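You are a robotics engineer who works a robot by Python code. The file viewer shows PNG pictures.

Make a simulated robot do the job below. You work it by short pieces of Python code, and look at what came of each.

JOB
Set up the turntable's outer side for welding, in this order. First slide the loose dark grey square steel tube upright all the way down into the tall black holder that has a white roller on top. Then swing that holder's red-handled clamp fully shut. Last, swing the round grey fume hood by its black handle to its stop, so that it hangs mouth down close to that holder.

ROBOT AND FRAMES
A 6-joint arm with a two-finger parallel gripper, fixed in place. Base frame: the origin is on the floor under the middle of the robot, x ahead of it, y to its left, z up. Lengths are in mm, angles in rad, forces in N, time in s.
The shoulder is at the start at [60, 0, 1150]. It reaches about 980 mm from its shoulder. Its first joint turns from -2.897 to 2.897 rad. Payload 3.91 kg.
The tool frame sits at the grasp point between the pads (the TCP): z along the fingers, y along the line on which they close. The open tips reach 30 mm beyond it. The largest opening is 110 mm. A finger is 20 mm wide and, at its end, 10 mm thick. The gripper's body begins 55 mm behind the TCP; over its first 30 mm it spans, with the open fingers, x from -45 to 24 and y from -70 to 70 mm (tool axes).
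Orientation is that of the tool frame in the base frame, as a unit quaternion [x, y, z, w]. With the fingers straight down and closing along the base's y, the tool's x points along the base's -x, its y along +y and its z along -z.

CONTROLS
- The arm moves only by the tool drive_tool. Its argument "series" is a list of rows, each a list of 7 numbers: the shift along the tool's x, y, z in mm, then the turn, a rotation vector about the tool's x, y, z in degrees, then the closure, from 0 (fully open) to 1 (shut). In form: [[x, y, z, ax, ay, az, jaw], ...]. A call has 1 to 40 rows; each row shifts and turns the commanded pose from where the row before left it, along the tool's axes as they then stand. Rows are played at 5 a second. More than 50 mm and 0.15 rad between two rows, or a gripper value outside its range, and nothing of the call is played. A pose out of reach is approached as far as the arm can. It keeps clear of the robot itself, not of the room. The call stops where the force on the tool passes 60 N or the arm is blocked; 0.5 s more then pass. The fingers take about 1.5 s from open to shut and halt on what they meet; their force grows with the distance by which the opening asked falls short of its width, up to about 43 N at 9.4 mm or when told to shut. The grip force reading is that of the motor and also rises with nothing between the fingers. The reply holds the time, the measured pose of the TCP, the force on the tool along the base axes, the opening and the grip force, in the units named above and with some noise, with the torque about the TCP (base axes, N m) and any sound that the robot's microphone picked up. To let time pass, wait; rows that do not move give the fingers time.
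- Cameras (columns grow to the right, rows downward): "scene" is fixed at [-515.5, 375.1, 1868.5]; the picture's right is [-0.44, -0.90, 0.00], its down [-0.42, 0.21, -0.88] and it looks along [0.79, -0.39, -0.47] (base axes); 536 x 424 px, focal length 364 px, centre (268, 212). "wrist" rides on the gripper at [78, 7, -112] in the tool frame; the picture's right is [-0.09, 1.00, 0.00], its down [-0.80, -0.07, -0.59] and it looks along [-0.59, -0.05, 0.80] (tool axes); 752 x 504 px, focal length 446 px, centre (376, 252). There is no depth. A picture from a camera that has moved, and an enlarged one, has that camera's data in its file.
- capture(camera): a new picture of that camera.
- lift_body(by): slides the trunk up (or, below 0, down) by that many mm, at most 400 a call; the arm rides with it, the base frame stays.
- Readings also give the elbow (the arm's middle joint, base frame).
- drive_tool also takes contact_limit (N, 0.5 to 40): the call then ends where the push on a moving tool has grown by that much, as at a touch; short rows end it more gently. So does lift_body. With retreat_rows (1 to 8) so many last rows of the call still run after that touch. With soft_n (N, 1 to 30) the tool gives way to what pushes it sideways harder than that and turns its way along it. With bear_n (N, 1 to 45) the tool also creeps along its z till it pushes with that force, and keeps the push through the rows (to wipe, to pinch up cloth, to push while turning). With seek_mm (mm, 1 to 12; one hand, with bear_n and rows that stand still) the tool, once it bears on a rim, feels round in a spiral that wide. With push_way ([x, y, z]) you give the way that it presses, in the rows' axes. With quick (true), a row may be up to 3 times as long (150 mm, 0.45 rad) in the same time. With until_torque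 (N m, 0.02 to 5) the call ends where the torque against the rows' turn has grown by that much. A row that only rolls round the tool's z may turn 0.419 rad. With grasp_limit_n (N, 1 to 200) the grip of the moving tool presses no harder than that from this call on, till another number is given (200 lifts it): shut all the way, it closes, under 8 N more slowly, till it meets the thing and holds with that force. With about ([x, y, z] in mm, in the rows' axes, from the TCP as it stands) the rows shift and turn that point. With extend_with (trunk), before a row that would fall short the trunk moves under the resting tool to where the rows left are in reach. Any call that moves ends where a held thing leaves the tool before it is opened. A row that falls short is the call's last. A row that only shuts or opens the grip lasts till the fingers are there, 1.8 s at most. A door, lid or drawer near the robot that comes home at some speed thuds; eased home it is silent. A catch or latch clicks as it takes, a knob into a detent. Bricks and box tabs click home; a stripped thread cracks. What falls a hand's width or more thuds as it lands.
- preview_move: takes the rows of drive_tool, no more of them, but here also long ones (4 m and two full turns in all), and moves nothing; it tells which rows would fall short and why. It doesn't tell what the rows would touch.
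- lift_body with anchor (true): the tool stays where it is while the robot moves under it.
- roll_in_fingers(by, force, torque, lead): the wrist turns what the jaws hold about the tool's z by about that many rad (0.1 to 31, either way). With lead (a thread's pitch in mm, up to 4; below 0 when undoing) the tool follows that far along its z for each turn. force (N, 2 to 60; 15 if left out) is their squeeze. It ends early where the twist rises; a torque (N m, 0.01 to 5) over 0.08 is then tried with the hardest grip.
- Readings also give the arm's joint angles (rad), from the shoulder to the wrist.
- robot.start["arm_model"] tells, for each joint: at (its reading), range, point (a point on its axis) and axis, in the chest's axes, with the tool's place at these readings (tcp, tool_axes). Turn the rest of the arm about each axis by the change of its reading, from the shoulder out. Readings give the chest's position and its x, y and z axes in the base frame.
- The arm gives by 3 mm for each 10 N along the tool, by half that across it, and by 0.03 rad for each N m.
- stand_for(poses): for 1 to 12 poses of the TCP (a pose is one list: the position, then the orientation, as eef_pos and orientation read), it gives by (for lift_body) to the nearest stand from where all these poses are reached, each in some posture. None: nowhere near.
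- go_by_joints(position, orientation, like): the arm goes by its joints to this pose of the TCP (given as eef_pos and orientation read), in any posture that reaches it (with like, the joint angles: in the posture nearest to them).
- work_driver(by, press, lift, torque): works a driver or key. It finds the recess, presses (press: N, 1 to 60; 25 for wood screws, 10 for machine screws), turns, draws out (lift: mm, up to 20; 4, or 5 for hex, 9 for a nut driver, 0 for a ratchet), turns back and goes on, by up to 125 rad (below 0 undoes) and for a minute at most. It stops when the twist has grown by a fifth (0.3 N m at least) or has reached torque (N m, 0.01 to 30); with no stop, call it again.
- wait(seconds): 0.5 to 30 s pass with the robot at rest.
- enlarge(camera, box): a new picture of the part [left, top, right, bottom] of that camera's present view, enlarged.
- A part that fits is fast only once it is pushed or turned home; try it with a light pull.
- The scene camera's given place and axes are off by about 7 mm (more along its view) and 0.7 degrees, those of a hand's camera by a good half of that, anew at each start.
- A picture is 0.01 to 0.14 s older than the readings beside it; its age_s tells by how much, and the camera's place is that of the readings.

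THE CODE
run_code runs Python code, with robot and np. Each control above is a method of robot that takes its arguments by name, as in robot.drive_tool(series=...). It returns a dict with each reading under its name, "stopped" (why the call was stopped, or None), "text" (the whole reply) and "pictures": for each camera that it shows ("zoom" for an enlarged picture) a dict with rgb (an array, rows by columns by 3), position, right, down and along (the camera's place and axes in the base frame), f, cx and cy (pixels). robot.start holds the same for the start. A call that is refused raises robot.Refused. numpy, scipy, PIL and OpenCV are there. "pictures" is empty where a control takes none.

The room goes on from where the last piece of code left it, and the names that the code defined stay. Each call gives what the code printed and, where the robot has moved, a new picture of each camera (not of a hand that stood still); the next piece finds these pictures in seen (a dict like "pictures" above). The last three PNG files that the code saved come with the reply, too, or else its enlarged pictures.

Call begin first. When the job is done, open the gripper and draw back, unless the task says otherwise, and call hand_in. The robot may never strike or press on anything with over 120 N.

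Request:
begin()

```text
The code runs in /workdir/runs/start0.
time_s: 0.0
eef_pos: [114.2, 332.3, 1489.4]
orientation: [-0.001, 1.0, 0.0, -0.001]
wrist_force: [-0.1, -0.3, -0.7]
ft_torque: [0.02, 0.0, 0.0]
opening: 110.2
grasp_force: 0.1
joint angles: [-1.408, -0.112, 0.0, 1.389, 0.0, 1.862, 1.408]
elbow: [59.1, -6.0, 1552.9]
trunk travel left (down, up): [-575.0, 35.0]
chest position: [-0.5, 0.3, 1149.9]
chest axes: [[1.0, -0.0002, 0.0], [0.0002, 1.0, 0.0], [0.0, 0.0, 1.0]]
at 0 s; pictures: scene, wrist
```

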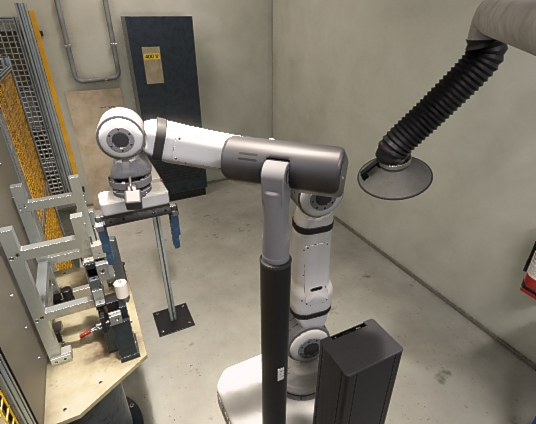

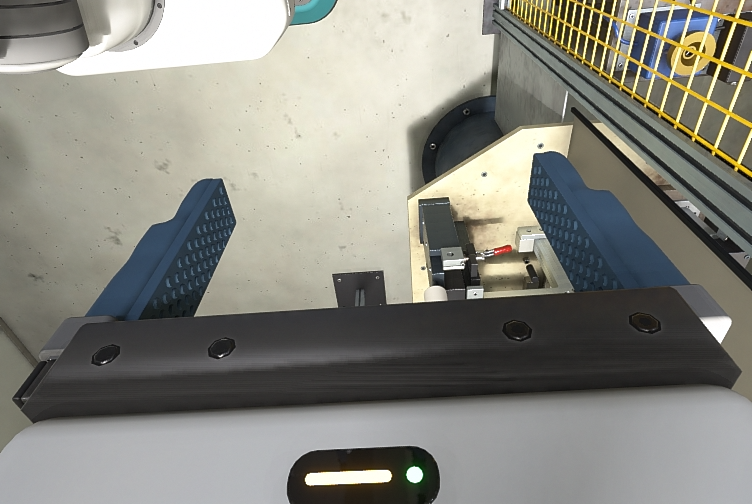

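```python
import numpy as np, json
from PIL import Image
print({k:v for k,v in robot.start.items() if k not in('pictures','text')})
for c,p in robot.start['pictures'].items():
    print(c,{k:v for k,v in p.items() if k!='rgb'})
r=robot.enlarge(camera='scene',box=[0,160,200,400]); Image.fromarray(r['pictures']['zoom']['rgb']).save('a.png'); print(r['text'])
r=robot.enlarge(camera='scene',box=[330,0,536,220]); Image.fromarray(r['pictures']['zoom']['rgb']).save('b.png')
r=robot.enlarge(camera='wrist',box=[380,150,600,310]); Image.fromarray(r['pictures']['zoom']['rgb']).save('c.png')
```

```text
{'stopped': None, 'time_s': 0.0, 'eef_pos': [114.2, 332.3, 1489.4], 'orientation': [-0.001, 1.0, 0.0, -0.001], 'wrist_force': [-0.1, -0.3, -0.7], 'ft_torque': [0.02, 0.0, 0.0], 'opening': 110.2, 'grasp_force': 0.1, 'joint angles': [-1.408, -0.112, 0.0, 1.389, 0.0, 1.862, 1.408], 'elbow': [59.1, -6.0, 1552.9], 'trunk travel left (down, up)': [-575.0, 35.0], 'chest position': [-0.5, 0.3, 1149.9], 'chest axes': [[1.0, -0.0002, 0.0], [0.0002, 1.0, 0.0], [0.0, 0.0, 1.0]], 'arm_model': {'at': [-1.40918, -0.11188, 0.0, 1.39015, -0.00052, 1.86296, 1.40848], 'range': [[-2.86234, 2.86234], [-1.46608, 2.05949], [0.0, 0.0], [0.03491, 2.56563], [-2.86234, 2.86234], [-2.00713, 2.00713], [-3.00197, 3.00197]], 'point': [[60.0, 0.0, -159.8], [60.0, -0.1, 0.2], [57.9, -13.3, 119.4], [58.9, -7.1, 401.9], [75.4, 94.1, 472.2], [114.2, 331.8, 544.8], [114.2, 331.9, 474.8]], 'axis': [[0.0, 0.0, -1.0], [-0.987, 0.1609, 0.0], [0.0, 0.0, 0.0], [-0.987, 0.1609, 0.0], [0.1541, 0.945, 0.2884], [-0.9869, 0.1611, -0.0004], [0.0005, 0.0004, -1.0]], 'slides': [False, False, False, False, False, False, False], 'tcp': [114.3, 331.9, 339.8], 'tool_axes': [[-1.0, -0.0005, -0.0005], [-0.0005, 1.0, 0.0004], [0.0005, 0.0004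, -1.0]]}}
scene {'position': array([-515.5,  375.1, 1868.5]), 'right': array([-0.4433, -0.8964,  0.    ]), 'down': array([-0.4247,  0.21  , -0.8806]), 'along': array([ 0.7894, -0.3904, -0.4738]), 'f': 364.2, 'cx': 268.0, 'cy': 212.0, 'age_s': 0.106}
wrist {'position': array([  36.6,  338.9, 1600.7]), 'right': array([8.810e-02, 9.961e-01, 1.000e-04]), 'down': array([ 0.8004, -0.0709,  0.5953]), 'along': array([ 0.5929, -0.0523, -0.8035]), 'f': 445.7, 'cx': 376.0, 'cy': 252.0, 'age_s': 0.086}
1.77 times; it has an f, cx and cy of its own
at 0 s; pictures: a.png, b.png, c.png
```

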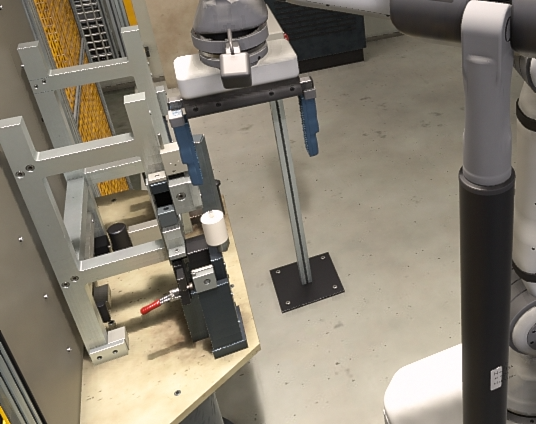

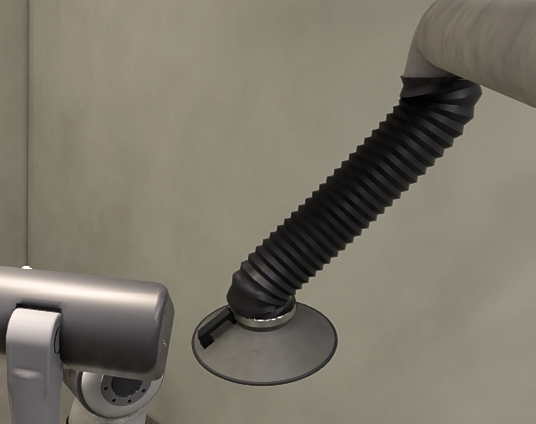

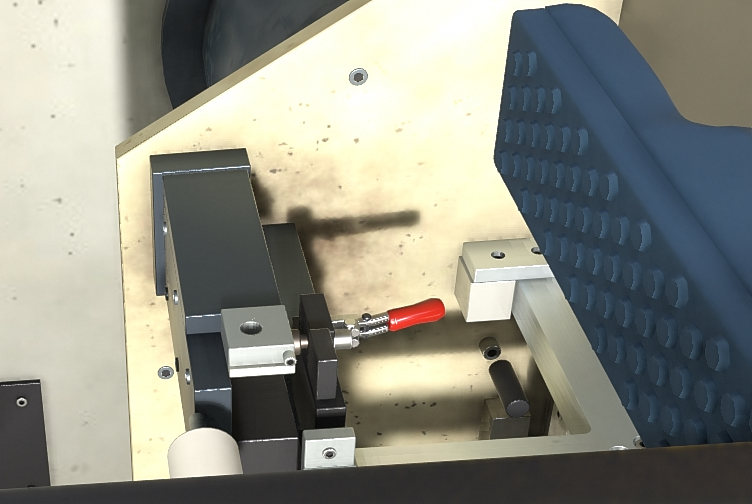

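```python
from scipy.spatial.transform import Rotation as Rot
import cv2
np.set_printoptions(precision=3,suppress=True)
S={'last':robot.start}
def upd(r):
    if 'eef_pos' in r: S['last']=r
    return r
def pose():
    r=S['last']; return np.array(r['eef_pos'],float), Rot.from_quat(r['orientation']).as_matrix()
def brief(r):
    print({k:r.get(k) for k in ('stopped','time_s','eef_pos','orientation','wrist_force','ft_torque','opening','grasp_force','joint angles','elbow')})
def ray(p,u,v):
    d=np.array(p['along'])+np.array(p['right'])*(u-p['cx'])/p['f']+np.array(p['down'])*(v-p['cy'])/p['f']
    return np.array(p['position'],float), d/np.linalg.norm(d)
def tri(*obs):
    A=np.zeros((3,3));b=np.zeros(3);L=[]
    for p,u,v in obs:
        o,d=ray(p,u,v);M=np.eye(3)-np.outer(d,d);A+=M;b+=M@o;L.append((o,M))
    x=np.linalg.solve(A,b)
    return x,[round(float(np.linalg.norm(M@(x-o))),1) for o,M in L]
def proj(p,X):
    d=np.array(X,float)-p['position']; z=d@p['along']
    return np.array([p['cx']+p['f']*(d@p['right'])/z, p['cy']+p['f']*(d@p['down'])/z])
def onplane(p,u,v,ax,val):
    o,d=ray(p,u,v); return o+d*(val-o[ax])/d[ax]
def zoom(cam,box,name):
    r=robot.enlarge(camera=cam,box=[int(b) for b in box]); p=r['pictures']['zoom']; Image.fromarray(p['rgb']).save(name); return p
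def rows_to(P,R,jaw,step=40,astep=0.12,p0=None,R0=None):
    if p0 is None: p0,R0=pose()
    P=np.array(P,float)
    rv=Rot.from_matrix(R0.T@R).as_rotvec()
    n=int(max(1,np.ceil(np.linalg.norm(P-p0)/step),np.ceil(np.linalg.norm(rv)/astep)))
    rows=[];Rc=R0.copy()
    for i in range(n):
        d=Rc.T@((P-p0)/n)
        rows.append([*map(float,d),*map(float,np.degrees(rv/n)),float(jaw)])
        Rc=Rc@Rot.from_rotvec(rv/n).as_matrix()
    return rows
S['jaw']=0.0
def goto(P,R=None,jaw=None,step=40,astep=0.12,quiet=False,**kw):
    if R is None: R=pose()[1]
    if jaw is None: jaw=S['jaw']
    S['jaw']=jaw
    rows=rows_to(P,R,jaw,step,astep)
    for i in range(0,len(rows),40):
        r=upd(robot.drive_tool(series=rows[i:i+40],**kw))
        if r['stopped']: break
    if not quiet:
        brief(r)
        p,Rn=pose(); print('  err',p-np.array(P),np.degrees(Rot.from_matrix(Rn@R.T).as_rotvec()))
    return r
def prev(P,R):
    r=robot.preview_move(series=rows_to(P,R,S['jaw'],step=100,astep=0.25)); print(r['text'])
def mkR(z,x):
    z=np.array(z,float);z/=np.linalg.norm(z);x=np.array(x,float);x-=z*(x@z);x/=np.linalg.norm(x)
    return np.column_stack([x,np.cross(z,x),z])
def quat(R): return [float(a) for a in Rot.from_matrix(R).as_quat()]
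P0=dict(robot.start['pictures'])
print(tri((P0['scene'],122,284),(P0['wrist'],435,293)))
z1=zoom('scene',[60,220,160,320],'a.png')
z2=zoom('scene',[60,280,160,380],'b.png')
z3=zoom('scene',[0,0,268,212],'c.png')
```

```text
(array([ 414.597,  382.836, 1184.888]), [3.4, 3.4])
at 0 s; pictures: a.png, b.png, c.png
```

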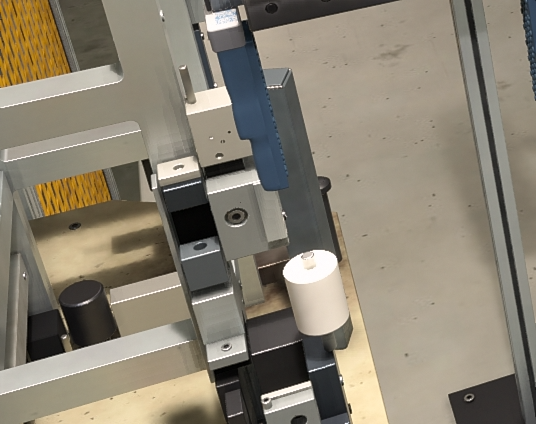

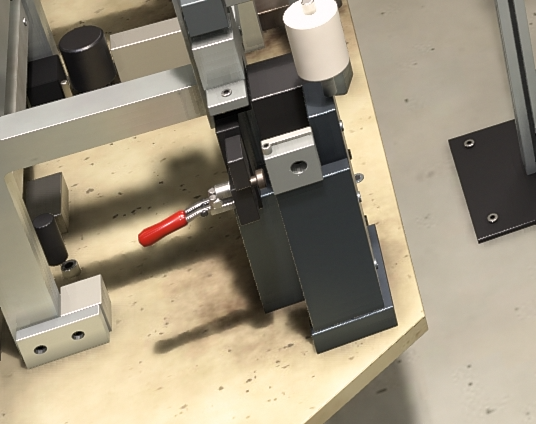

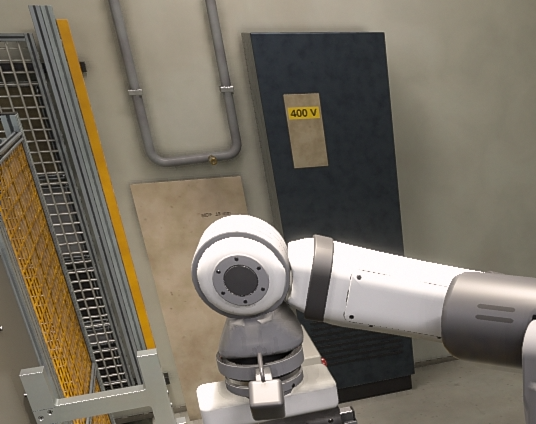

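```python
def tilt(deg,yaw=0):
    a=np.radians(deg);R=mkR([np.sin(a),0,-np.cos(a)],[-1,0,0]);return Rot.from_euler('z',yaw,degrees=True).as_matrix()@R
R=tilt(15,10)
prev([260,260,1480],R)
r=goto([260,260,1480],R)
```

```text
every row is in reach
{'stopped': None, 'time_s': 1.5, 'eef_pos': [261.1, 257.4, 1482.8], 'orientation': [-0.085, 0.988, 0.012, 0.13], 'wrist_force': [-0.5, 0.1, 0.0], 'ft_torque': [-0.04, 0.03, 0.02], 'opening': 110.2, 'grasp_force': 0.0, 'joint angles': [-1.03, -0.241, 0.0, 1.545, -0.197, 1.66, 0.822], 'elbow': [28.2, -49.7, 1546.4]}
  err [ 1.1 -2.6  2.8] [ 0.091  0.016 -0.153]
at 2 s; pictures: scene, wrist
```

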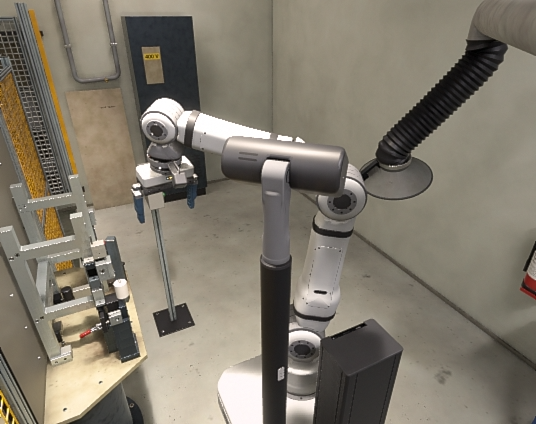

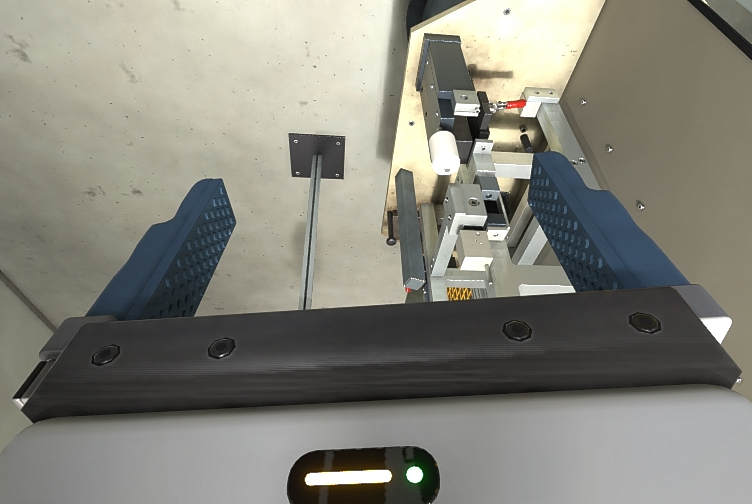

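```python
P1=dict(seen)
z1=zoom('wrist',[390,10,570,190],'a.png')
z2=zoom('wrist',[360,150,520,310],'b.png')
z3=zoom('scene',[70,220,160,310],'c.png')
for z in (z1,z2,z3): print(z['rgb'].shape,z['f'],z['cx'],z['cy'])
Z1=(z1,z2,z3)
```

```text
(504, 752, 3) 1248.0 84.8 677.6
(504, 752, 3) 1404.0 174.4 321.3
(424, 536, 3) 1715.9 988.8 -37.7
at 2 s; pictures: a.png, b.png, c.png
```

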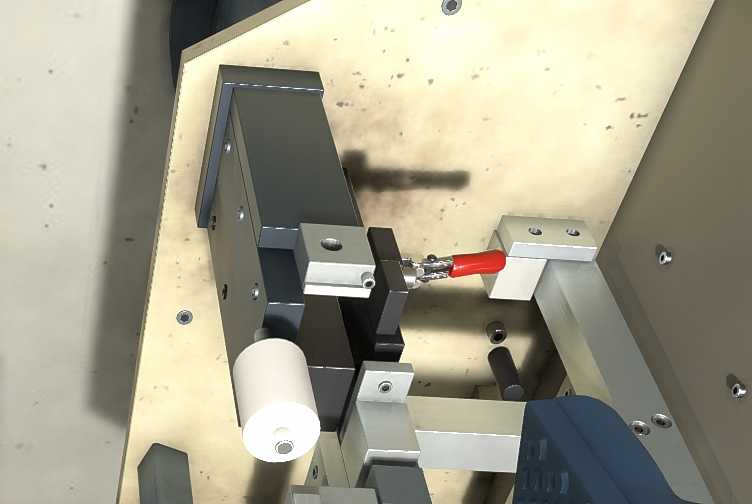

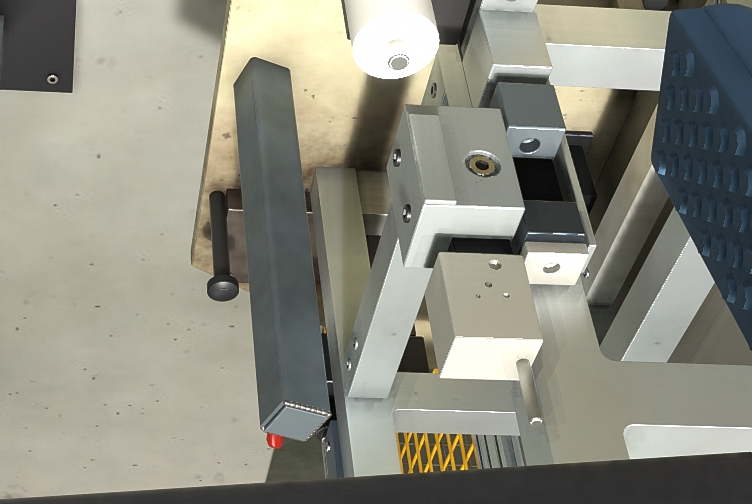

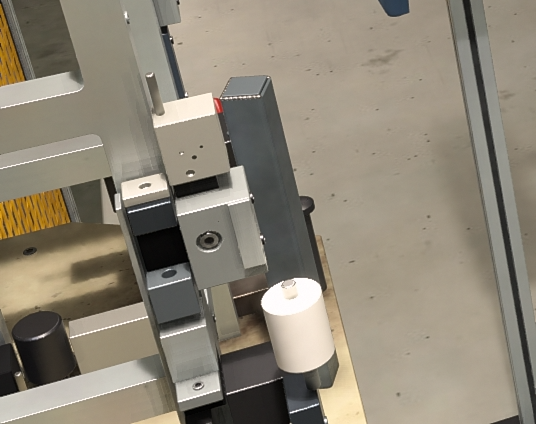

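```python
z1,z2,z3=Z1
print('tube top',tri((z2,296,420),(z3,245,87)))
print('roller pin',tri((z2,398,62),(z3,289,285)))
print('L block screw',tri((z2,482,164),(z3,208,240)))
print('pin top',tri((z2,535,420),(z3,149,75)))
print('small blk screw',tri((z1,385,387),(z3,198,385)))
print('red tip',tri((P1['wrist'],525,103),(P1['scene'],80,337)),tri((P1['wrist'],525,103),(P0['wrist'],511,247)))
print('plate screw',tri((P1['wrist'],506,12),(P0['wrist'],484,174)),tri((P1['wrist'],506,12),(P1['scene'],65,408)))
```

```text
tube top (array([ 843.536,  392.415, 1095.954]), [3.8, 3.8])
roller pin (array([ 561.014,  392.313, 1094.77 ]), [0.7, 0.7])
L block screw (array([ 594.068,  435.44 , 1124.675]), [2.6, 2.6])
pin top (array([ 624.179,  446.152, 1245.264]), [3.8, 3.8])
small blk screw (array([ 584.485,  466.042, 1012.411]), [1.7, 1.7])
red tip (array([568.11 , 553.543, 903.405]), [1.4, 1.4]) (array([580.24 , 561.936, 880.632]), [0.9, 0.9])
plate screw (array([498.448, 535.342, 717.517]), [0.5, 0.5]) (array([581.462, 638.652, 552.842]), [45.5, 45.5])
at 2 s; pictures: none, as the robot has not moved
```

```python
R=tilt(20,75)
prev([520,130,1400],R)
r=goto([520,130,1400],R)
```

```text
every row is in reach
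{'stopped': None, 'time_s': 4.0, 'eef_pos': [518.8, 132.7, 1396.7], 'orientation': [-0.602, 0.779, 0.107, 0.138], 'wrist_force': [0.4, 0.1, -0.5], 'ft_torque': [0.01, -0.01, 0.02], 'opening': 110.2, 'grasp_force': 0.0, 'joint angles': [-0.143, 0.098, 0.0, 1.452, 0.326, 1.456, -1.187], 'elbow': [137.1, 11.6, 1544.1]}
  err [-1.2  2.7 -3.3] [0.12  0.001 0.398]
at 4 s; pictures: scene, wrist
```

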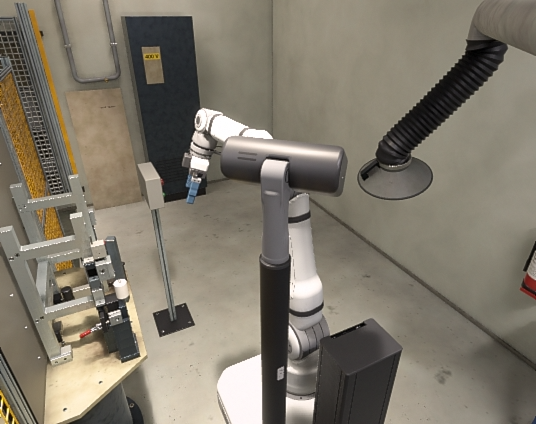

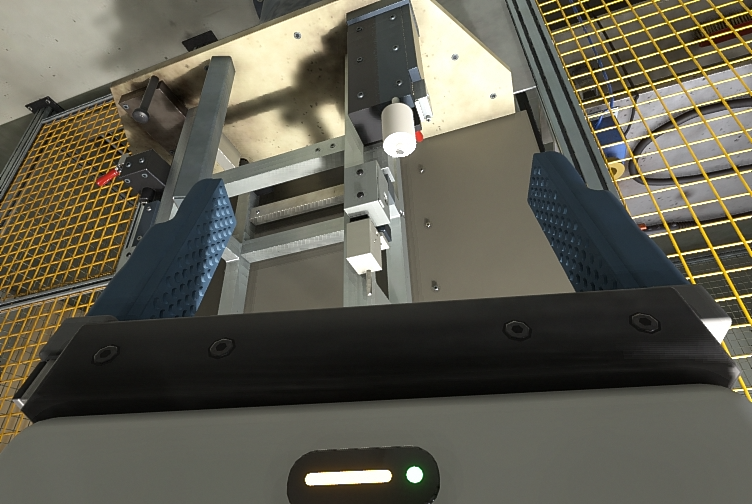

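```python
P2=dict(seen)
z1=zoom('wrist',[300,0,480,170],'a.png')
z2=zoom('wrist',[80,30,300,230],'b.png')
z3=zoom('wrist',[300,140,480,310],'c.png')
Z2=(z1,z2,z3)
print('roller pin',tri((P2['wrist'],400,152),(Z1[1],398,62)),tri((P2['wrist'],400,152),(Z1[2],289,285)))
```

```text
roller pin (array([ 571.744,  396.159, 1082.871]), [1.2, 1.2]) (array([ 571.512,  392.967, 1087.745]), [0.1, 0.1])
at 4 s; pictures: a.png, b.png, c.png
```

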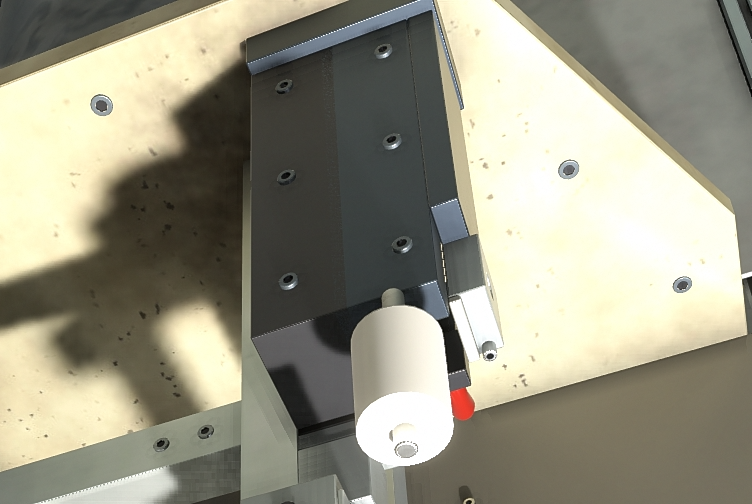

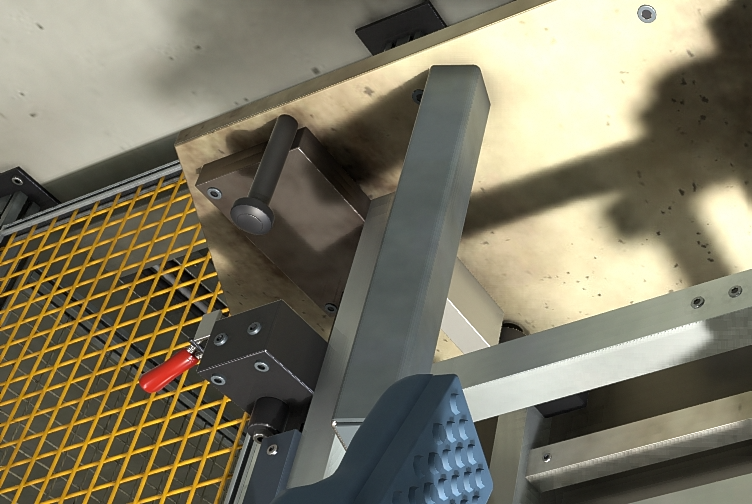

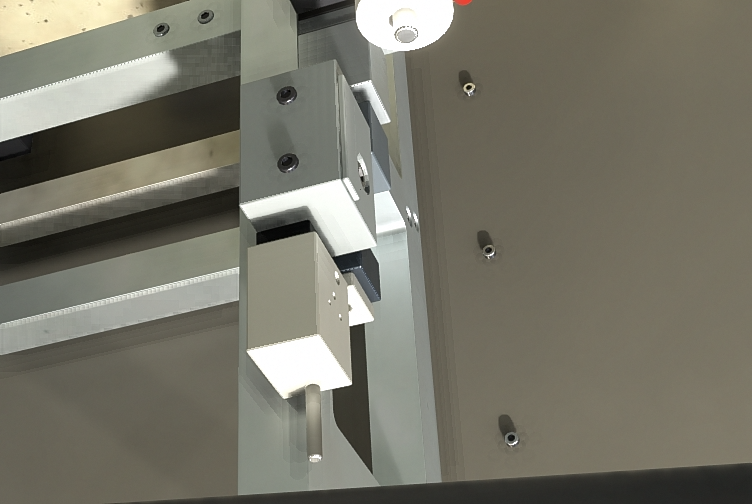

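```python
a,b,c=Z1; d,e,f=Z2
print('roller pin',tri((b,398,62),(d,406,450)))
print('tube top corner',tri((b,260,430),(e,333,421)))
print('tube bottom corner',tri((b,254,57),(e,479,66)))
print('plate screw',tri((a,184,317),(d,101,104)))
print('plate screw2',tri((a,451,6),(d,568,169)))
print('silver blk screw',tri((a,369,282),(d,489,353)))
print('pin top',tri((b,535,420),(f,315,458)))
print('L screw',tri((b,482,164),(f,362,175)))
print('knob',tri((b,222,288),(e,251,219)))
print('side screw top',tri((a,255,292),(d,402,244)))
print('side plate top corner',tri((a,270,305),(d,437,282)))
print('red2',tri((b,274,442),(e,146,384)))
z=zoom('scene',[0,160,130,300],'a.png'); Zs=z
```

```text
roller pin (array([ 571.618,  396.068, 1082.841]), [1.0, 1.0])
tube top corner (array([ 887.098,  376.451, 1070.764]), [0.5, 0.5])
tube bottom corner (array([859.397, 388.083, 746.296]), [0.9, 0.9])
plate screw (array([731.771, 393.573, 746.696]), [1.3, 1.3])
plate screw2 (array([487.943, 528.043, 747.583]), [1.2, 1.2])
silver blk screw (array([540.437, 449.892, 978.334]), [0.9, 0.9])
pin top (array([ 634.026,  449.777, 1235.232]), [1.0, 1.0])
L screw (array([ 606.06 ,  439.695, 1110.932]), [1.1, 1.1])
knob (array([1013.561,  377.417,  849.793]), [2.5, 2.5])
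side screw top (array([564.85 , 393.438, 957.716]), [0.7, 0.7])
side plate top corner (array([551.546, 395.568, 988.569]), [0.4, 0.4])
red2 (array([1139.624,  433.249,  910.87 ]), [1.7, 1.7])
at 4 s; pictures: a.png
```

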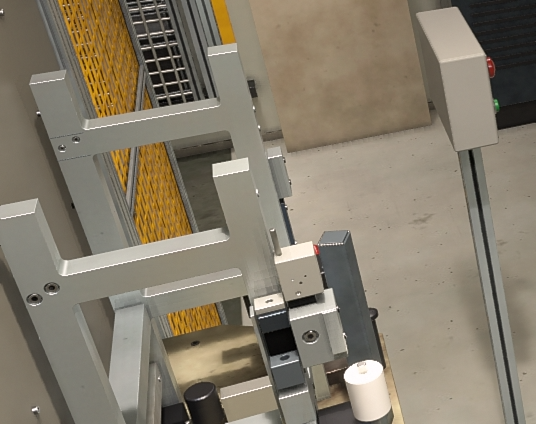

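```python
R=tilt(0,0)
r=goto([440,300,1380],R)
r=goto([470,410,1270],tilt(-5,0))
```

```text
{'stopped': None, 'time_s': 6.8, 'eef_pos': [442.5, 301.0, 1380.0], 'orientation': [0.0, 1.0, -0.004, 0.002], 'wrist_force': [-0.1, 0.2, 0.3], 'ft_torque': [0.0, -0.02, 0.0], 'opening': 110.2, 'grasp_force': 0.1, 'joint angles': [-0.67, 0.202, 0.0, 1.33, -0.009, 1.609, 0.67], 'elbow': [151.4, 74.1, 1533.4]}
  err [2.5 1.  0. ] [-0.458 -0.229  0.   ]
{'stopped': None, 'time_s': 8.1, 'eef_pos': [467.0, 408.5, 1270.9], 'orientation': [0.001, 0.999, 0.003, -0.046], 'wrist_force': [0.0, -0.6, 0.3], 'ft_torque': [0.01, 0.01, 0.01], 'opening': 110.2, 'grasp_force': 0.0, 'joint angles': [-0.763, 0.478, 0.0, 1.227, 0.066, 1.499, 0.757], 'elbow': [217.1, 148.9, 1490.3]}
  err [-3.  -1.5  0.9] [ 0.338  0.273 -0.129]
at 8 s; pictures: scene, wrist
```

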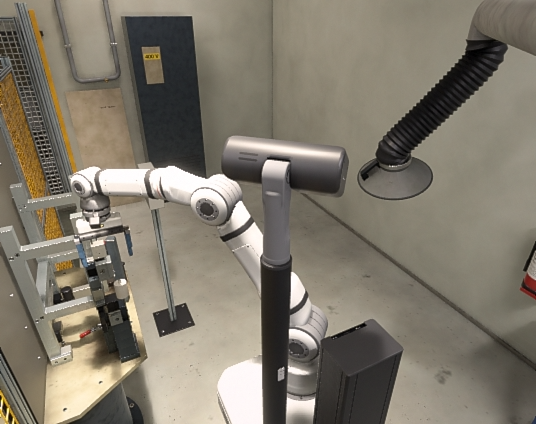

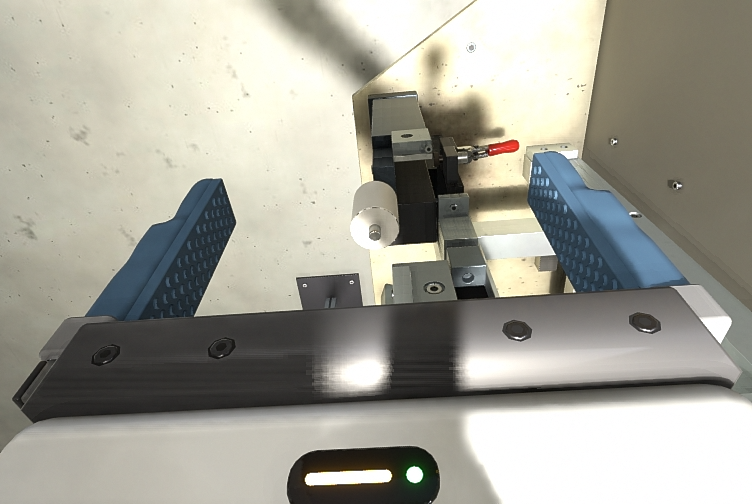

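```python
P3=dict(seen)
z1=zoom('wrist',[345,110,535,240],'a.png')
z2=zoom('wrist',[360,115,485,200],'b.png')
z3=zoom('wrist',[345,180,535,310],'c.png')
Z3=(z1,z2,z3)
print(z1['position'])
```

```text
[ 398.8  414.2 1389.3]
at 8 s; pictures: a.png, b.png, c.png
```

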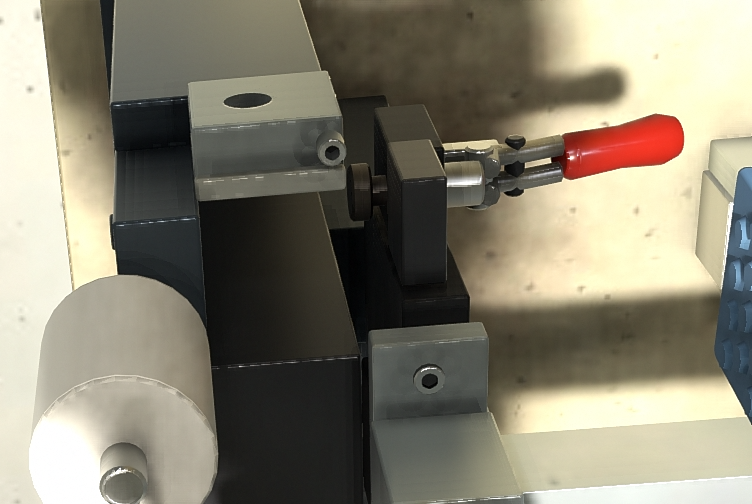

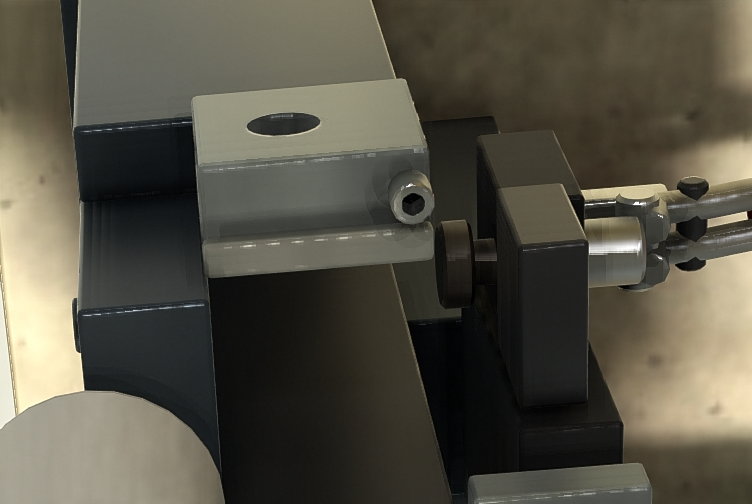

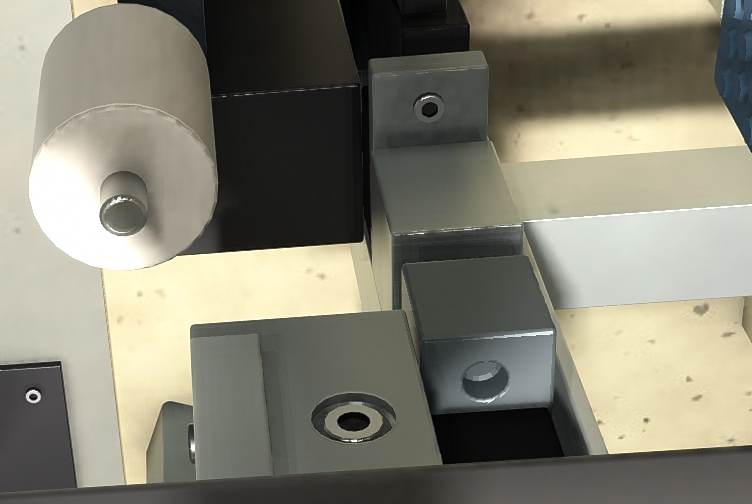

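```python
g,h,i=Z3
def T(n,*o):
    x,e_=tri(*o); print(n,x.round(1),e_); return x
T('roller pin',(i,123,214),(d,406,450),(b,398,62))
T('silver screw',(h,412,203),(d,489,353),(a,369,282))
T('sideplate top -x,-y',(h,79,308),(d,437,282),(a,270,305))
T('sideplate top -x,+y',(h,207,301),(d,447,316),(a,303,303))
T('back wall top -x,-y',(h,75,127),(d,457,199),(a,260,229))
T('silver top -x,-y',(h,197,165),(d,485,285),(a,303,262))
T('silver top -x,+y',(h,427,148),(d,503,345),(a,374,263))
T('black top -x +y',(g,360,357),(a,355,369),(Z1[2],272,342))
T('black top +x +y',(i,363,241),(d,298,430))
print('black top +x -y', onplane(d,252,338,2,988))
T('clamp plate top corner',(h,588,243),(a,407,291))
T('clamp plate top corner2',(h,588,402),(a,403,332))
T('red tip',(g,684,135),(a,505,261),(P0['wrist'],511,247))
T('pivot',(g,516,142),(a,432,257))
for x in (630,650,670): print('post top',onplane(Zs,231,165,0,x))
for nm,(u,v) in dict(a=(210,367),b=(360,357)).items(): print(nm,onplane(g,u,v,2,988))
for (u,v) in [(207,277),(432,260),(205,245),(432,226),(440,220),(440,305)]: print((u,v),onplane(h,u,v,2,970))
```

```text
roller pin [ 571.1  396.5 1082. ] [1.6, 1.6, 0.9]
silver screw [539.9 450.  978.1] [1.2, 1.3, 0.7]
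sideplate top -x,-y [550.4 395.8 988.1] [2.4, 1.5, 1.1]
sideplate top -x,+y [551.2 415.8 985.2] [1.7, 2.2, 1.7]
back wall top -x,-y [536.8 394.8 935.9] [2.7, 1.7, 2.1]
silver top -x,-y [532.7 414.6 973.8] [2.6, 1.9, 3.1]
silver top -x,+y [533.1 452.9 971.2] [1.0, 1.8, 1.7]
black top -x +y [ 547.4  429.5 1060. ] [19.1, 8.5, 17.5]
black top +x +y [638.1 455.5 986.2] [1.6, 1.6]
black top +x -y [638.9   395.588 988.   ]
clamp plate top corner [555.7 480.2 958.6] [1.3, 1.3]
clamp plate top corner2 [579.2 481.  966.8] [1.3, 1.3]
red tip [572.6 559.4 891.7] [1.5, 1.7, 1.8]
pivot [565.1 507.9 907.2] [1.0, 1.0]
post top [ 630.     468.229 1329.615]
post top [ 650.     469.855 1320.206]
post top [ 670.     471.481 1310.798]
a [588.947 416.731 988.   ]
b [589.504 454.908 988.   ]
(207, 277) [551.007 416.742 970.   ]
(432, 260) [551.362 453.843 970.   ]
(205, 245) [545.514 416.79  970.   ]
(432, 226) [545.578 453.985 970.   ]
(440, 220) [544.68  455.311 970.   ]
(440, 305) [559.259 454.976 970.   ]
at 8 s; pictures: none, as the robot has not moved
```

```python
for (u,v) in [(260,430),(284,400),(332,415),(306,442)]: print(onplane(b,u,v,2,1071))
for (u,v) in [(234,82),(254,57),(290,69)]: print(onplane(b,u,v,2,747))
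r=goto([430,330,1320],tilt(0,0),quiet=True)
r=goto([430,330,1320],tilt(0,90),quiet=True,astep=0.14)
r=goto([430,330,1320],tilt(0,180),astep=0.14)
prev([525,443,1240],tilt(-18,180))
r=goto([525,443,1240],tilt(-18,180),step=25)
```

```text
[ 885.965  376.115 1071.   ]
[ 852.605  386.431 1071.   ]
[ 866.907  418.913 1071.   ]
[ 897.871  407.532 1071.   ]
[883.895 375.183 747.   ]
[857.84  387.345 747.   ]
[867.794 416.621 747.   ]
{'stopped': None, 'time_s': 14.6, 'eef_pos': [427.9, 327.8, 1319.4], 'orientation': [1.0, 0.0, 0.0, 0.0], 'wrist_force': [-1.1, -0.8, -0.5], 'ft_torque': [-0.01, 0.02, 0.02], 'opening': 110.2, 'grasp_force': 0.1, 'joint angles': [-0.728, 0.215, 0.0, 1.478, -0.002, 1.45, -2.414], 'elbow': [149.2, 83.2, 1533.5]}
  err [-2.1 -2.2 -0.6] [0. 0. 0.]
every row is in reach
{'stopped': None, 'time_s': 16.4, 'eef_pos': [526.6, 444.3, 1240.0], 'orientation': [0.987, -0.001, 0.158, 0.002], 'wrist_force': [0.1, -0.4, 0.8], 'ft_torque': [-0.02, -0.04, 0.01], 'opening': 110.2, 'grasp_force': 0.1, 'joint angles': [-0.836, 0.517, 0.0, 1.276, -0.258, 1.147, -2.222], 'elbow': [211.8, 173.1, 1478.4]}
  err [1.6 1.3 0. ] [-0.209 -0.19  -0.149]
at 16 s; pictures: scene, wrist
```

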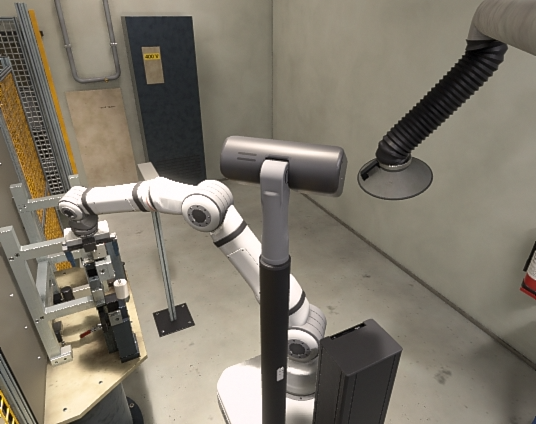

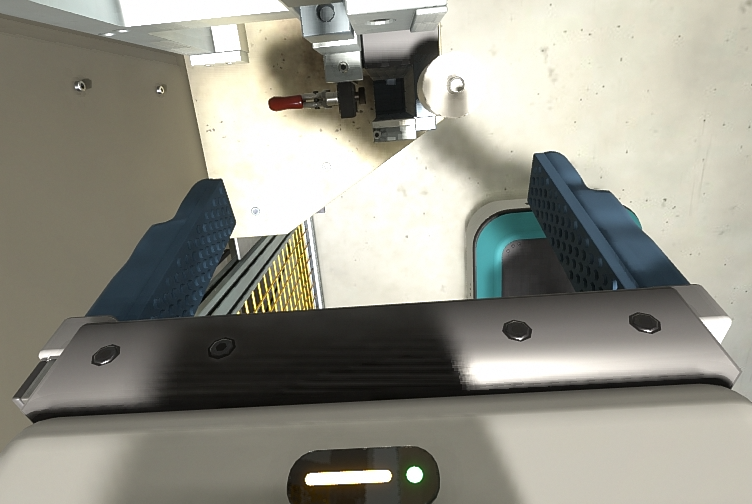

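```python
P4=dict(seen)
z1=zoom('wrist',[335,55,460,145],'a.png')
z2=zoom('wrist',[260,55,385,145],'b.png')
z3=zoom('wrist',[280,0,500,150],'c.png')
Z4=(z1,z2,z3)
print(z1['position'])
im=z1['rgb'].astype(float)/255; Image.fromarray((255*im**0.5).astype(np.uint8)).save('a.png')
```

```text
[ 565.3  438.4 1371.8]
at 16 s; pictures: b.png, c.png, a.png
```

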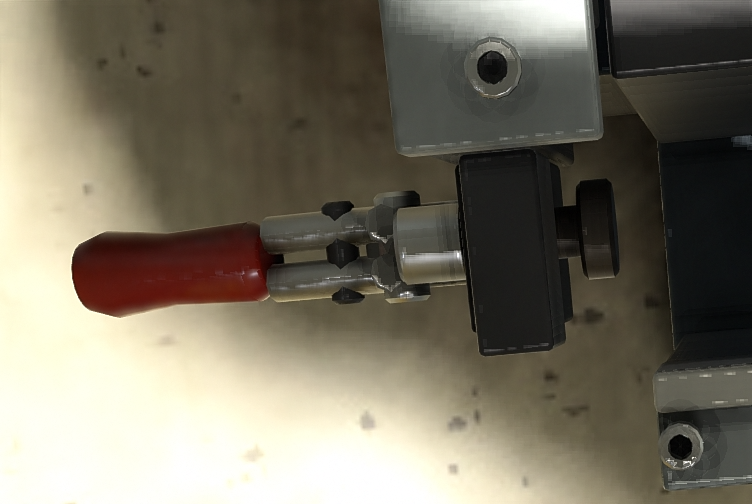

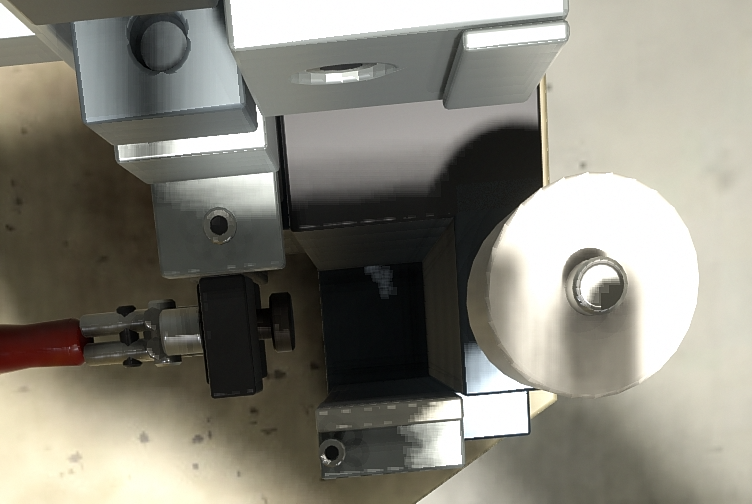

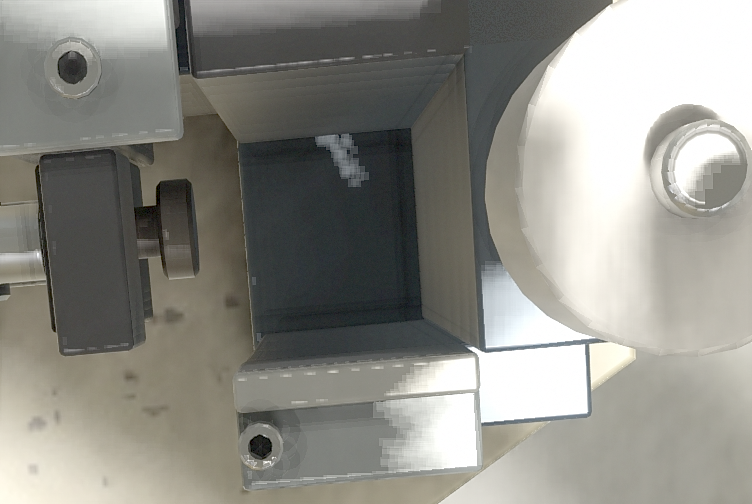

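```python
from scipy.optimize import least_squares
j,k,l=Z4
OBS={
'roller':[(i,123,214),(d,406,450),(b,398,62),(l,602,287)],
'silverscrew':[(h,412,203),(d,489,353),(a,369,282),(j,260,446)],
'smallscrew':[(g,429,379),(a,385,387),(j,72,66)],
'sideplate1':[(h,79,308),(d,437,282),(a,270,305)],
'sideplate2':[(h,207,301),(d,447,316),(a,303,303),(j,484,350)],
'backwall':[(h,75,127),(d,457,199),(a,260,229),(j,591,416)],
'plscrew':[(a,184,317),(d,101,104)],
'plscrew2':[(a,451,6),(d,568,169),(P3['wrist'],471,47.5),(P0['wrist'],484,174)],
'pin':[(b,535,420),(f,315,458)],
'blk':[(g,360,357),(a,355,369),(j,192,77)],
'clampplate':[(h,588,243),(a,407,291),(j,60,354)],
'tubecorner':[(b,260,430),(e,333,421)],
'sidescrew':[(a,255,292),(d,402,244)],
'Lscrew':[(b,482,164),(f,362,175),(i,352,421)],
}
def corr(p,x):
    Rc=np.column_stack([p['right'],p['down'],p['along']])
    R2=Rc@Rot.from_rotvec(x[3:6]).as_matrix()
    q=dict(p); q['position']=np.array(p['position'])+Rc@x[:3]; q['right'],q['down'],q['along']=R2.T; return q
def res(x):
    out=[]
    for n,ob in OBS.items():
        o2=[(corr(p,x),u,v) for p,u,v in ob]; X,_=tri(*o2)
        for p,u,v in o2:
            o,dd=ray(p,u,v); w=X-o; out+=list((w-dd*(w@dd))/0.6)
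    return np.array(out+list(x[:3]/4)+list(x[3:]/0.007))
sol=least_squares(res,np.zeros(6),x_scale=[1,1,1,.002,.002,.002],loss='soft_l1'); CAL=sol.x; print(CAL[:3],np.degrees(CAL[3:]))
def C(p): return corr(p,CAL)
def TC(n,*ob):
    x,e_=tri(*[(C(p),u,v) for p,u,v in ob]); print(n,x.round(1),e_); return x
for n,ob in OBS.items(): TC(n,*ob)
```

```text
[-1.568  4.026 -5.434] [-0.004  0.184  0.156]
roller [ 570.8  396.3 1087.7] [0.3, 0.9, 0.3, 0.4]
silverscrew [539.5 450.4 983.4] [0.4, 0.2, 0.6, 0.3]
smallscrew [ 593.8  471.4 1003.4] [0.3, 0.4, 0.1]
sideplate1 [550.3 396.1 992.8] [1.1, 0.6, 0.9]
sideplate2 [550.9 416.  990.5] [0.4, 1.0, 0.8, 0.4]
backwall [536.7 395.3 940.4] [1.3, 0.3, 1.0, 0.2]
plscrew [731.9 395.4 748.7] [0.2, 0.2]
plscrew2 [486.3 531.4 749.1] [1.1, 0.1, 0.6, 0.5]
pin [ 634.8  450.8 1240.1] [0.6, 0.6]
blk [591.9 455.4 990.9] [0.2, 0.3, 0.1]
clampplate [555.3 481.  965.2] [0.5, 0.4, 0.3]
tubecorner [ 889.6  377.8 1073.6] [0.4, 0.4]
sidescrew [564.4 394.6 961.2] [0.2, 0.2]
Lscrew [ 605.7  439.7 1116.2] [0.9, 0.7, 0.7]
at 16 s; pictures: none, as the robot has not moved
```

```python
def PL(p,u,v,z,ax=2): return onplane(C(p),u,v,ax,z).round(1)
print('top: blk edge',PL(j,192,77,991),PL(j,468,50,991))
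print('side plate edge',PL(j,484,350,991),PL(j,468,60,991))
print('silver edge',PL(j,234,378,975),PL(j,478,357,975), PL(j,238,412,975))
for z in (750,765,770): print('floor',z,[PL(j,u,v,z) for u,v in [(238,143),(411,128),(421,319),(262,334)]])
TC('baseplate top corner',(d,252,73),(P3['wrist'],372,215))
TC('baseplate top corner -x -y',(d,432,0),(a,221,85))
print('pad',PL(j,198,190,950),PL(j,199,270,950))
print('roller', PL(l,584,172,1078),PL(l,698,270,1078))
print('Lblock',PL(l,232,50,1140),PL(l,565,22,1140),PL(l,258,117,1085))
print('tube top')
tt=np.array([PL(b,u,v,1073.6) for (u,v) in [(260,430),(284,400),(332,415),(306,442)]]); print(tt, tt.mean(0), [np.linalg.norm(tt[n]-tt[n-1]) for n in range(4)])
print([PL(b,u,v,747) for (u,v) in [(234,82),(254,57),(290,69)]])
print([PL(e,u,v,747) for (u,v) in [(430,66),(479,66),(491,103)]])
r=goto([430,330,1320],tilt(0,180),quiet=True)
r=goto([430,300,1320],tilt(0,90),quiet=True,astep=0.14)
Rv=tilt(35,35)
prev([700,230,1200],Rv)
```

```text
top: blk edge [591.9 455.3 991. ] [592.  415.5 991. ]
side plate edge [550.7 415.6 991. ] [590.7 415.6 991. ]
silver edge [549.3 453.5 975. ] [549.2 415.6 975. ] [544.2 453.3 975. ]
floor 750 [array([594.4, 455.4, 750. ]), array([594.1, 414.6, 750. ]), array([551.3, 415.1, 750. ]), array([551.1, 453.4, 750. ])]
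floor 765 [array([593.6, 455. , 765. ]), array([593.4, 415.2, 765. ]), array([551.5, 415.7, 765. ]), array([551.4, 453.1, 765. ])]
floor 770 [array([593.4, 454.9, 770. ]), array([593.1, 415.4, 770. ]), array([551.6, 415.9, 770. ]), array([551.5, 453. , 770. ])]
baseplate top corner [645.9 372.9 846.7] [25.8, 25.8]
baseplate top corner -x -y [533.8 387.1 782.4] [0.8, 0.8]
pad [578.  457.5 950. ] [565.8 458.5 950. ]
roller [ 590.7  397.3 1078. ] [ 572.1  376.8 1078. ]
Lblock [ 605.5  455.5 1140. ] [ 604.8  408.2 1140. ] [ 604.2  455.6 1085. ]
tube top
[[ 890.3  378.  1073.6]
 [ 856.7  388.4 1073.6]
 [ 871.3  421.2 1073.6]
 [ 902.5  409.8 1073.6]] [ 880.2   399.35 1073.6 ] [np.float64(34.059947152043584), np.float64(35.17271669916888), np.float64(35.90264614203246), np.float64(33.21746528559942)]
[array([888. , 378.4, 747. ]), array([861.8, 390.7, 747. ]), array([871.9, 420.2, 747. ])]
[array([892.1, 377.9, 747. ]), array([860.3, 389.9, 747. ]), array([869.3, 417.8, 747. ])]
every row is in reach
at 21 s; pictures: scene, wrist
```

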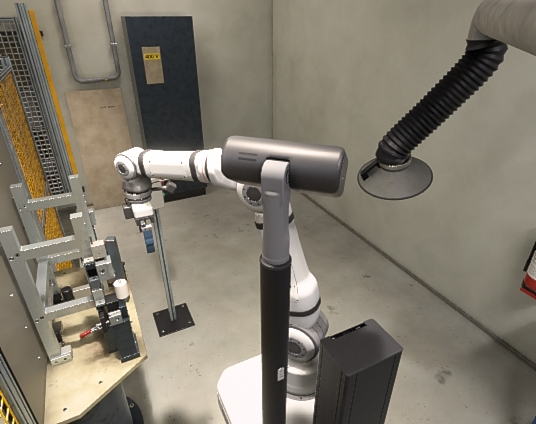

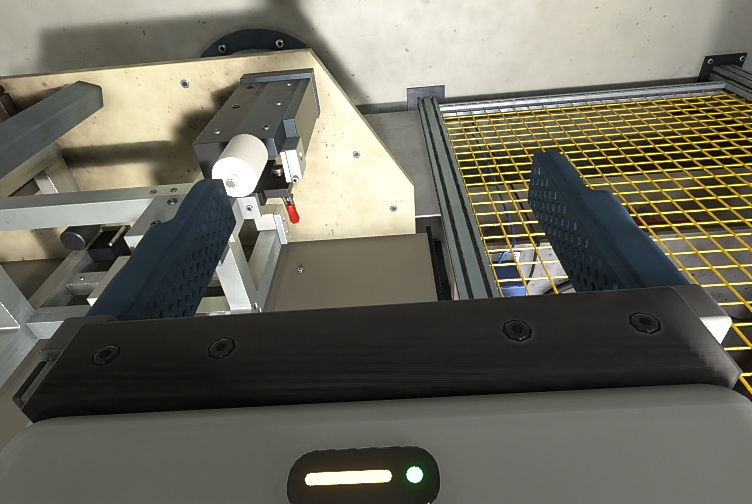

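```python
def side(yaw,pitch=0):
    y=np.radians(yaw);p=np.radians(pitch)
    return mkR([np.cos(y)*np.cos(p),np.sin(y)*np.cos(p),-np.sin(p)],[0,0,1])
for yaw in (70,66,62):
  for back in (0,8,15):
    R=side(yaw); P=np.array([880,399,1063])-back*R[:,2]
    ps=[[*map(float,P),*quat(R)],[*map(float,P+[0,0,25]),*quat(R)]]
    r=robot.stand_for(poses=ps); print(yaw,back,r['text'])
R=side(0)
print(robot.stand_for(poses=[[561,436,1330,*quat(R)],[561,436,1100,*quat(R)]])['text'])
prev([700,200,1200],side(55,20))
```

```text
70 0 by: None
70 8 by: None
70 15 by: None
66 0 by: None
66 8 by: None
66 15 by: None
62 0 by: None
62 8 by: None
62 15 by: None
by: 0.0
would fall short: row 8, 9, 10, 11 (row 8: joint 6 at its end (1 is at the shoulder); short by 26.0 mm and 0.227 rad; another posture of the arm reaches the last pose; with extend_with the robot looks for a place from which the rows are in reach)
at 21 s; pictures: scene, wrist
```

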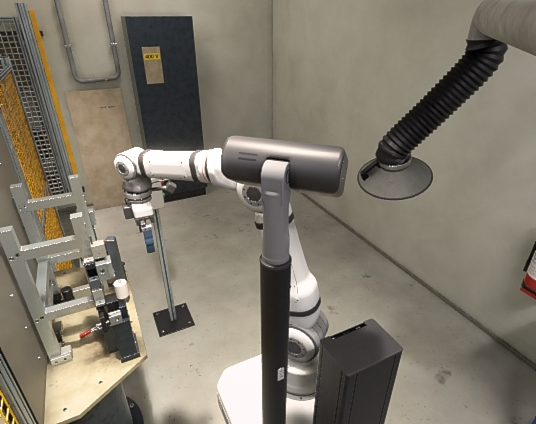

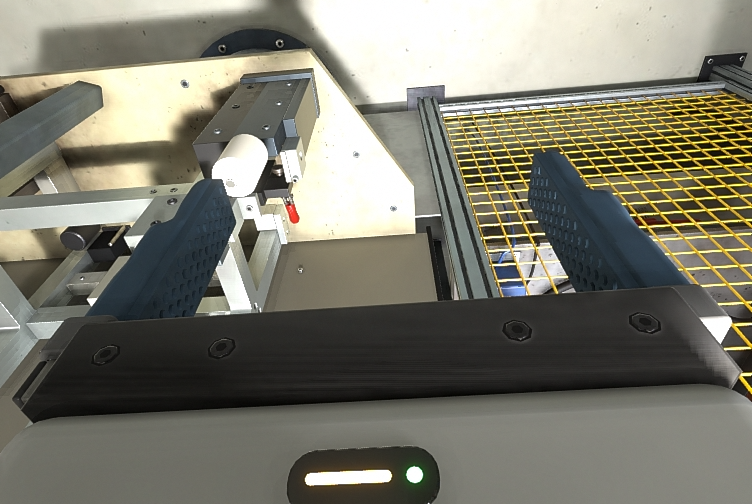

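```python
AM=robot.start['arm_model']
Q0=np.array(AM['at']);PT=np.array(AM['point']);AX=np.array(AM['axis']);RG=np.array(AM['range'])
TA=np.array(AM['tool_axes']).T
def fk(q,cz=None,allp=False):
    if cz is None: cz=S['last']['chest position'][2]
    R=np.eye(3);t=np.zeros(3);pts=[]
    for n in range(7):
        pts.append(R@PT[n]+t+[0,0,cz])
        if np.linalg.norm(AX[n])<.5: continue
        Rn=Rot.from_rotvec(AX[n]/np.linalg.norm(AX[n])*(q[n]-Q0[n])).as_matrix()
        t=t+R@(PT[n]-Rn@PT[n]); R=R@Rn
    p=R@np.array(AM['tcp'])+t+[0,0,cz]
    return (p,R@TA,pts) if allp else (p,R@TA)
print(fk(S['last']['joint angles'])[0],S['last']['eef_pos'])
IDX=[0,1,3,4,5,6]
def ik(P,R,q0,cz=None):
    def f(x):
        q=np.zeros(7);q[IDX]=x;p,Rr=fk(q,cz)
        return np.r_[p-P,200*Rot.from_matrix(Rr@R.T).as_rotvec()]
    x0=np.clip(np.array(q0)[IDX],RG[IDX,0]+1e-3,RG[IDX,1]-1e-3)
    s=least_squares(f,x0,bounds=(RG[IDX,0],RG[IDX,1]),max_nfev=60); q=np.zeros(7);q[IDX]=s.x
    return q,float(np.linalg.norm(s.fun))
def iks(P,R,cz=None,n=14):
    rs=np.random.RandomState(0);out=[]
    for t in range(n):
        q0=np.array([-np.arctan2(P[1],P[0]-60),0.6,0,1.0,rs.uniform(-2.8,2.8),rs.uniform(-2,2),rs.uniform(-3,3)])
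        q,e_=ik(np.array(P,float),R,q0,cz)
        if not any(np.abs(q-o[0]).max()<0.05 for o in out): out.append((q,e_))
    return sorted(out,key=lambda o:o[1])
for q4 in (0.035,0.1,0.2,0.3,0.4,0.6):
    p,R_,pts=fk([0,1,0,q4,0,0,0],1150,True); print(q4,np.linalg.norm(pts[5]-pts[1]))
for yaw in (70,60,55,50,45,40):
    R=side(yaw); P=np.array([880,399,1063])-10*R[:,2]
    print(yaw,np.linalg.norm((P-205*R[:,2]-[60,0,0])[:2]),robot.stand_for(poses=[[*map(float,P),*quat(R)]])['text'],[(o[0].round(2),round(o[1],1)) for o in iks(P,R,1070,6)[:2]])
```

```text
[ 433.488  297.564 1322.846] [433.4, 297.2, 1322.9]
0.035 771.1882350002425
0.1 772.8010966744444
0.2 773.6907098972679
0.3 772.6493763218433
0.4 769.6797104075116
0.6 757.9900306097826
70 772.0146595208738 by: None [(array([-0.26,  1.42,  0.  ,  0.32,  1.69,  0.97,  1.36]), 0.0), (array([-0.26,  1.43,  0.  ,  0.32, -1.45, -0.97, -1.78]), 0.0)]
60 743.6007137386999 by: None [(array([-0.29,  1.22,  0.  ,  0.75, -1.18, -0.84, -2.12]), 0.0), (array([-0.29,  1.22,  0.  ,  0.75,  1.96,  0.84,  1.02]), 0.0)]
55 731.464990484137 by: -100.0 [(array([-0.31,  1.17,  0.  ,  0.86, -1.05, -0.77, -2.25]), 0.0), (array([-0.31,  1.17,  0.  ,  0.86,  2.1 ,  0.77,  0.89]), 0.0)]
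50 720.9360885117371 by: 0.0 [(array([-0.33,  1.13,  0.  ,  0.94,  2.24,  0.72,  0.76]), 0.0), (array([-0.33,  1.13,  0.  ,  0.94, -0.9 , -0.72, -2.38]), 0.0)]
45 712.1670018369618 by: 0.0 [(array([-0.35,  1.1 ,  0.  ,  1.  , -0.74, -0.67, -2.52]), 0.0), (array([-0.35,  1.1 ,  0.  ,  1.  ,  2.4 ,  0.67,  0.62]), 0.0)]
40 705.2911874979927 by: 0.0 [(array([-0.38,  1.08,  0.  ,  1.04, -0.56, -0.63, -2.67]), 0.0), (array([-0.38,  1.08,  0.  ,  1.04,  2.58,  0.63,  0.47]), 0.0)]
at 21 s; pictures: scene, wrist
```

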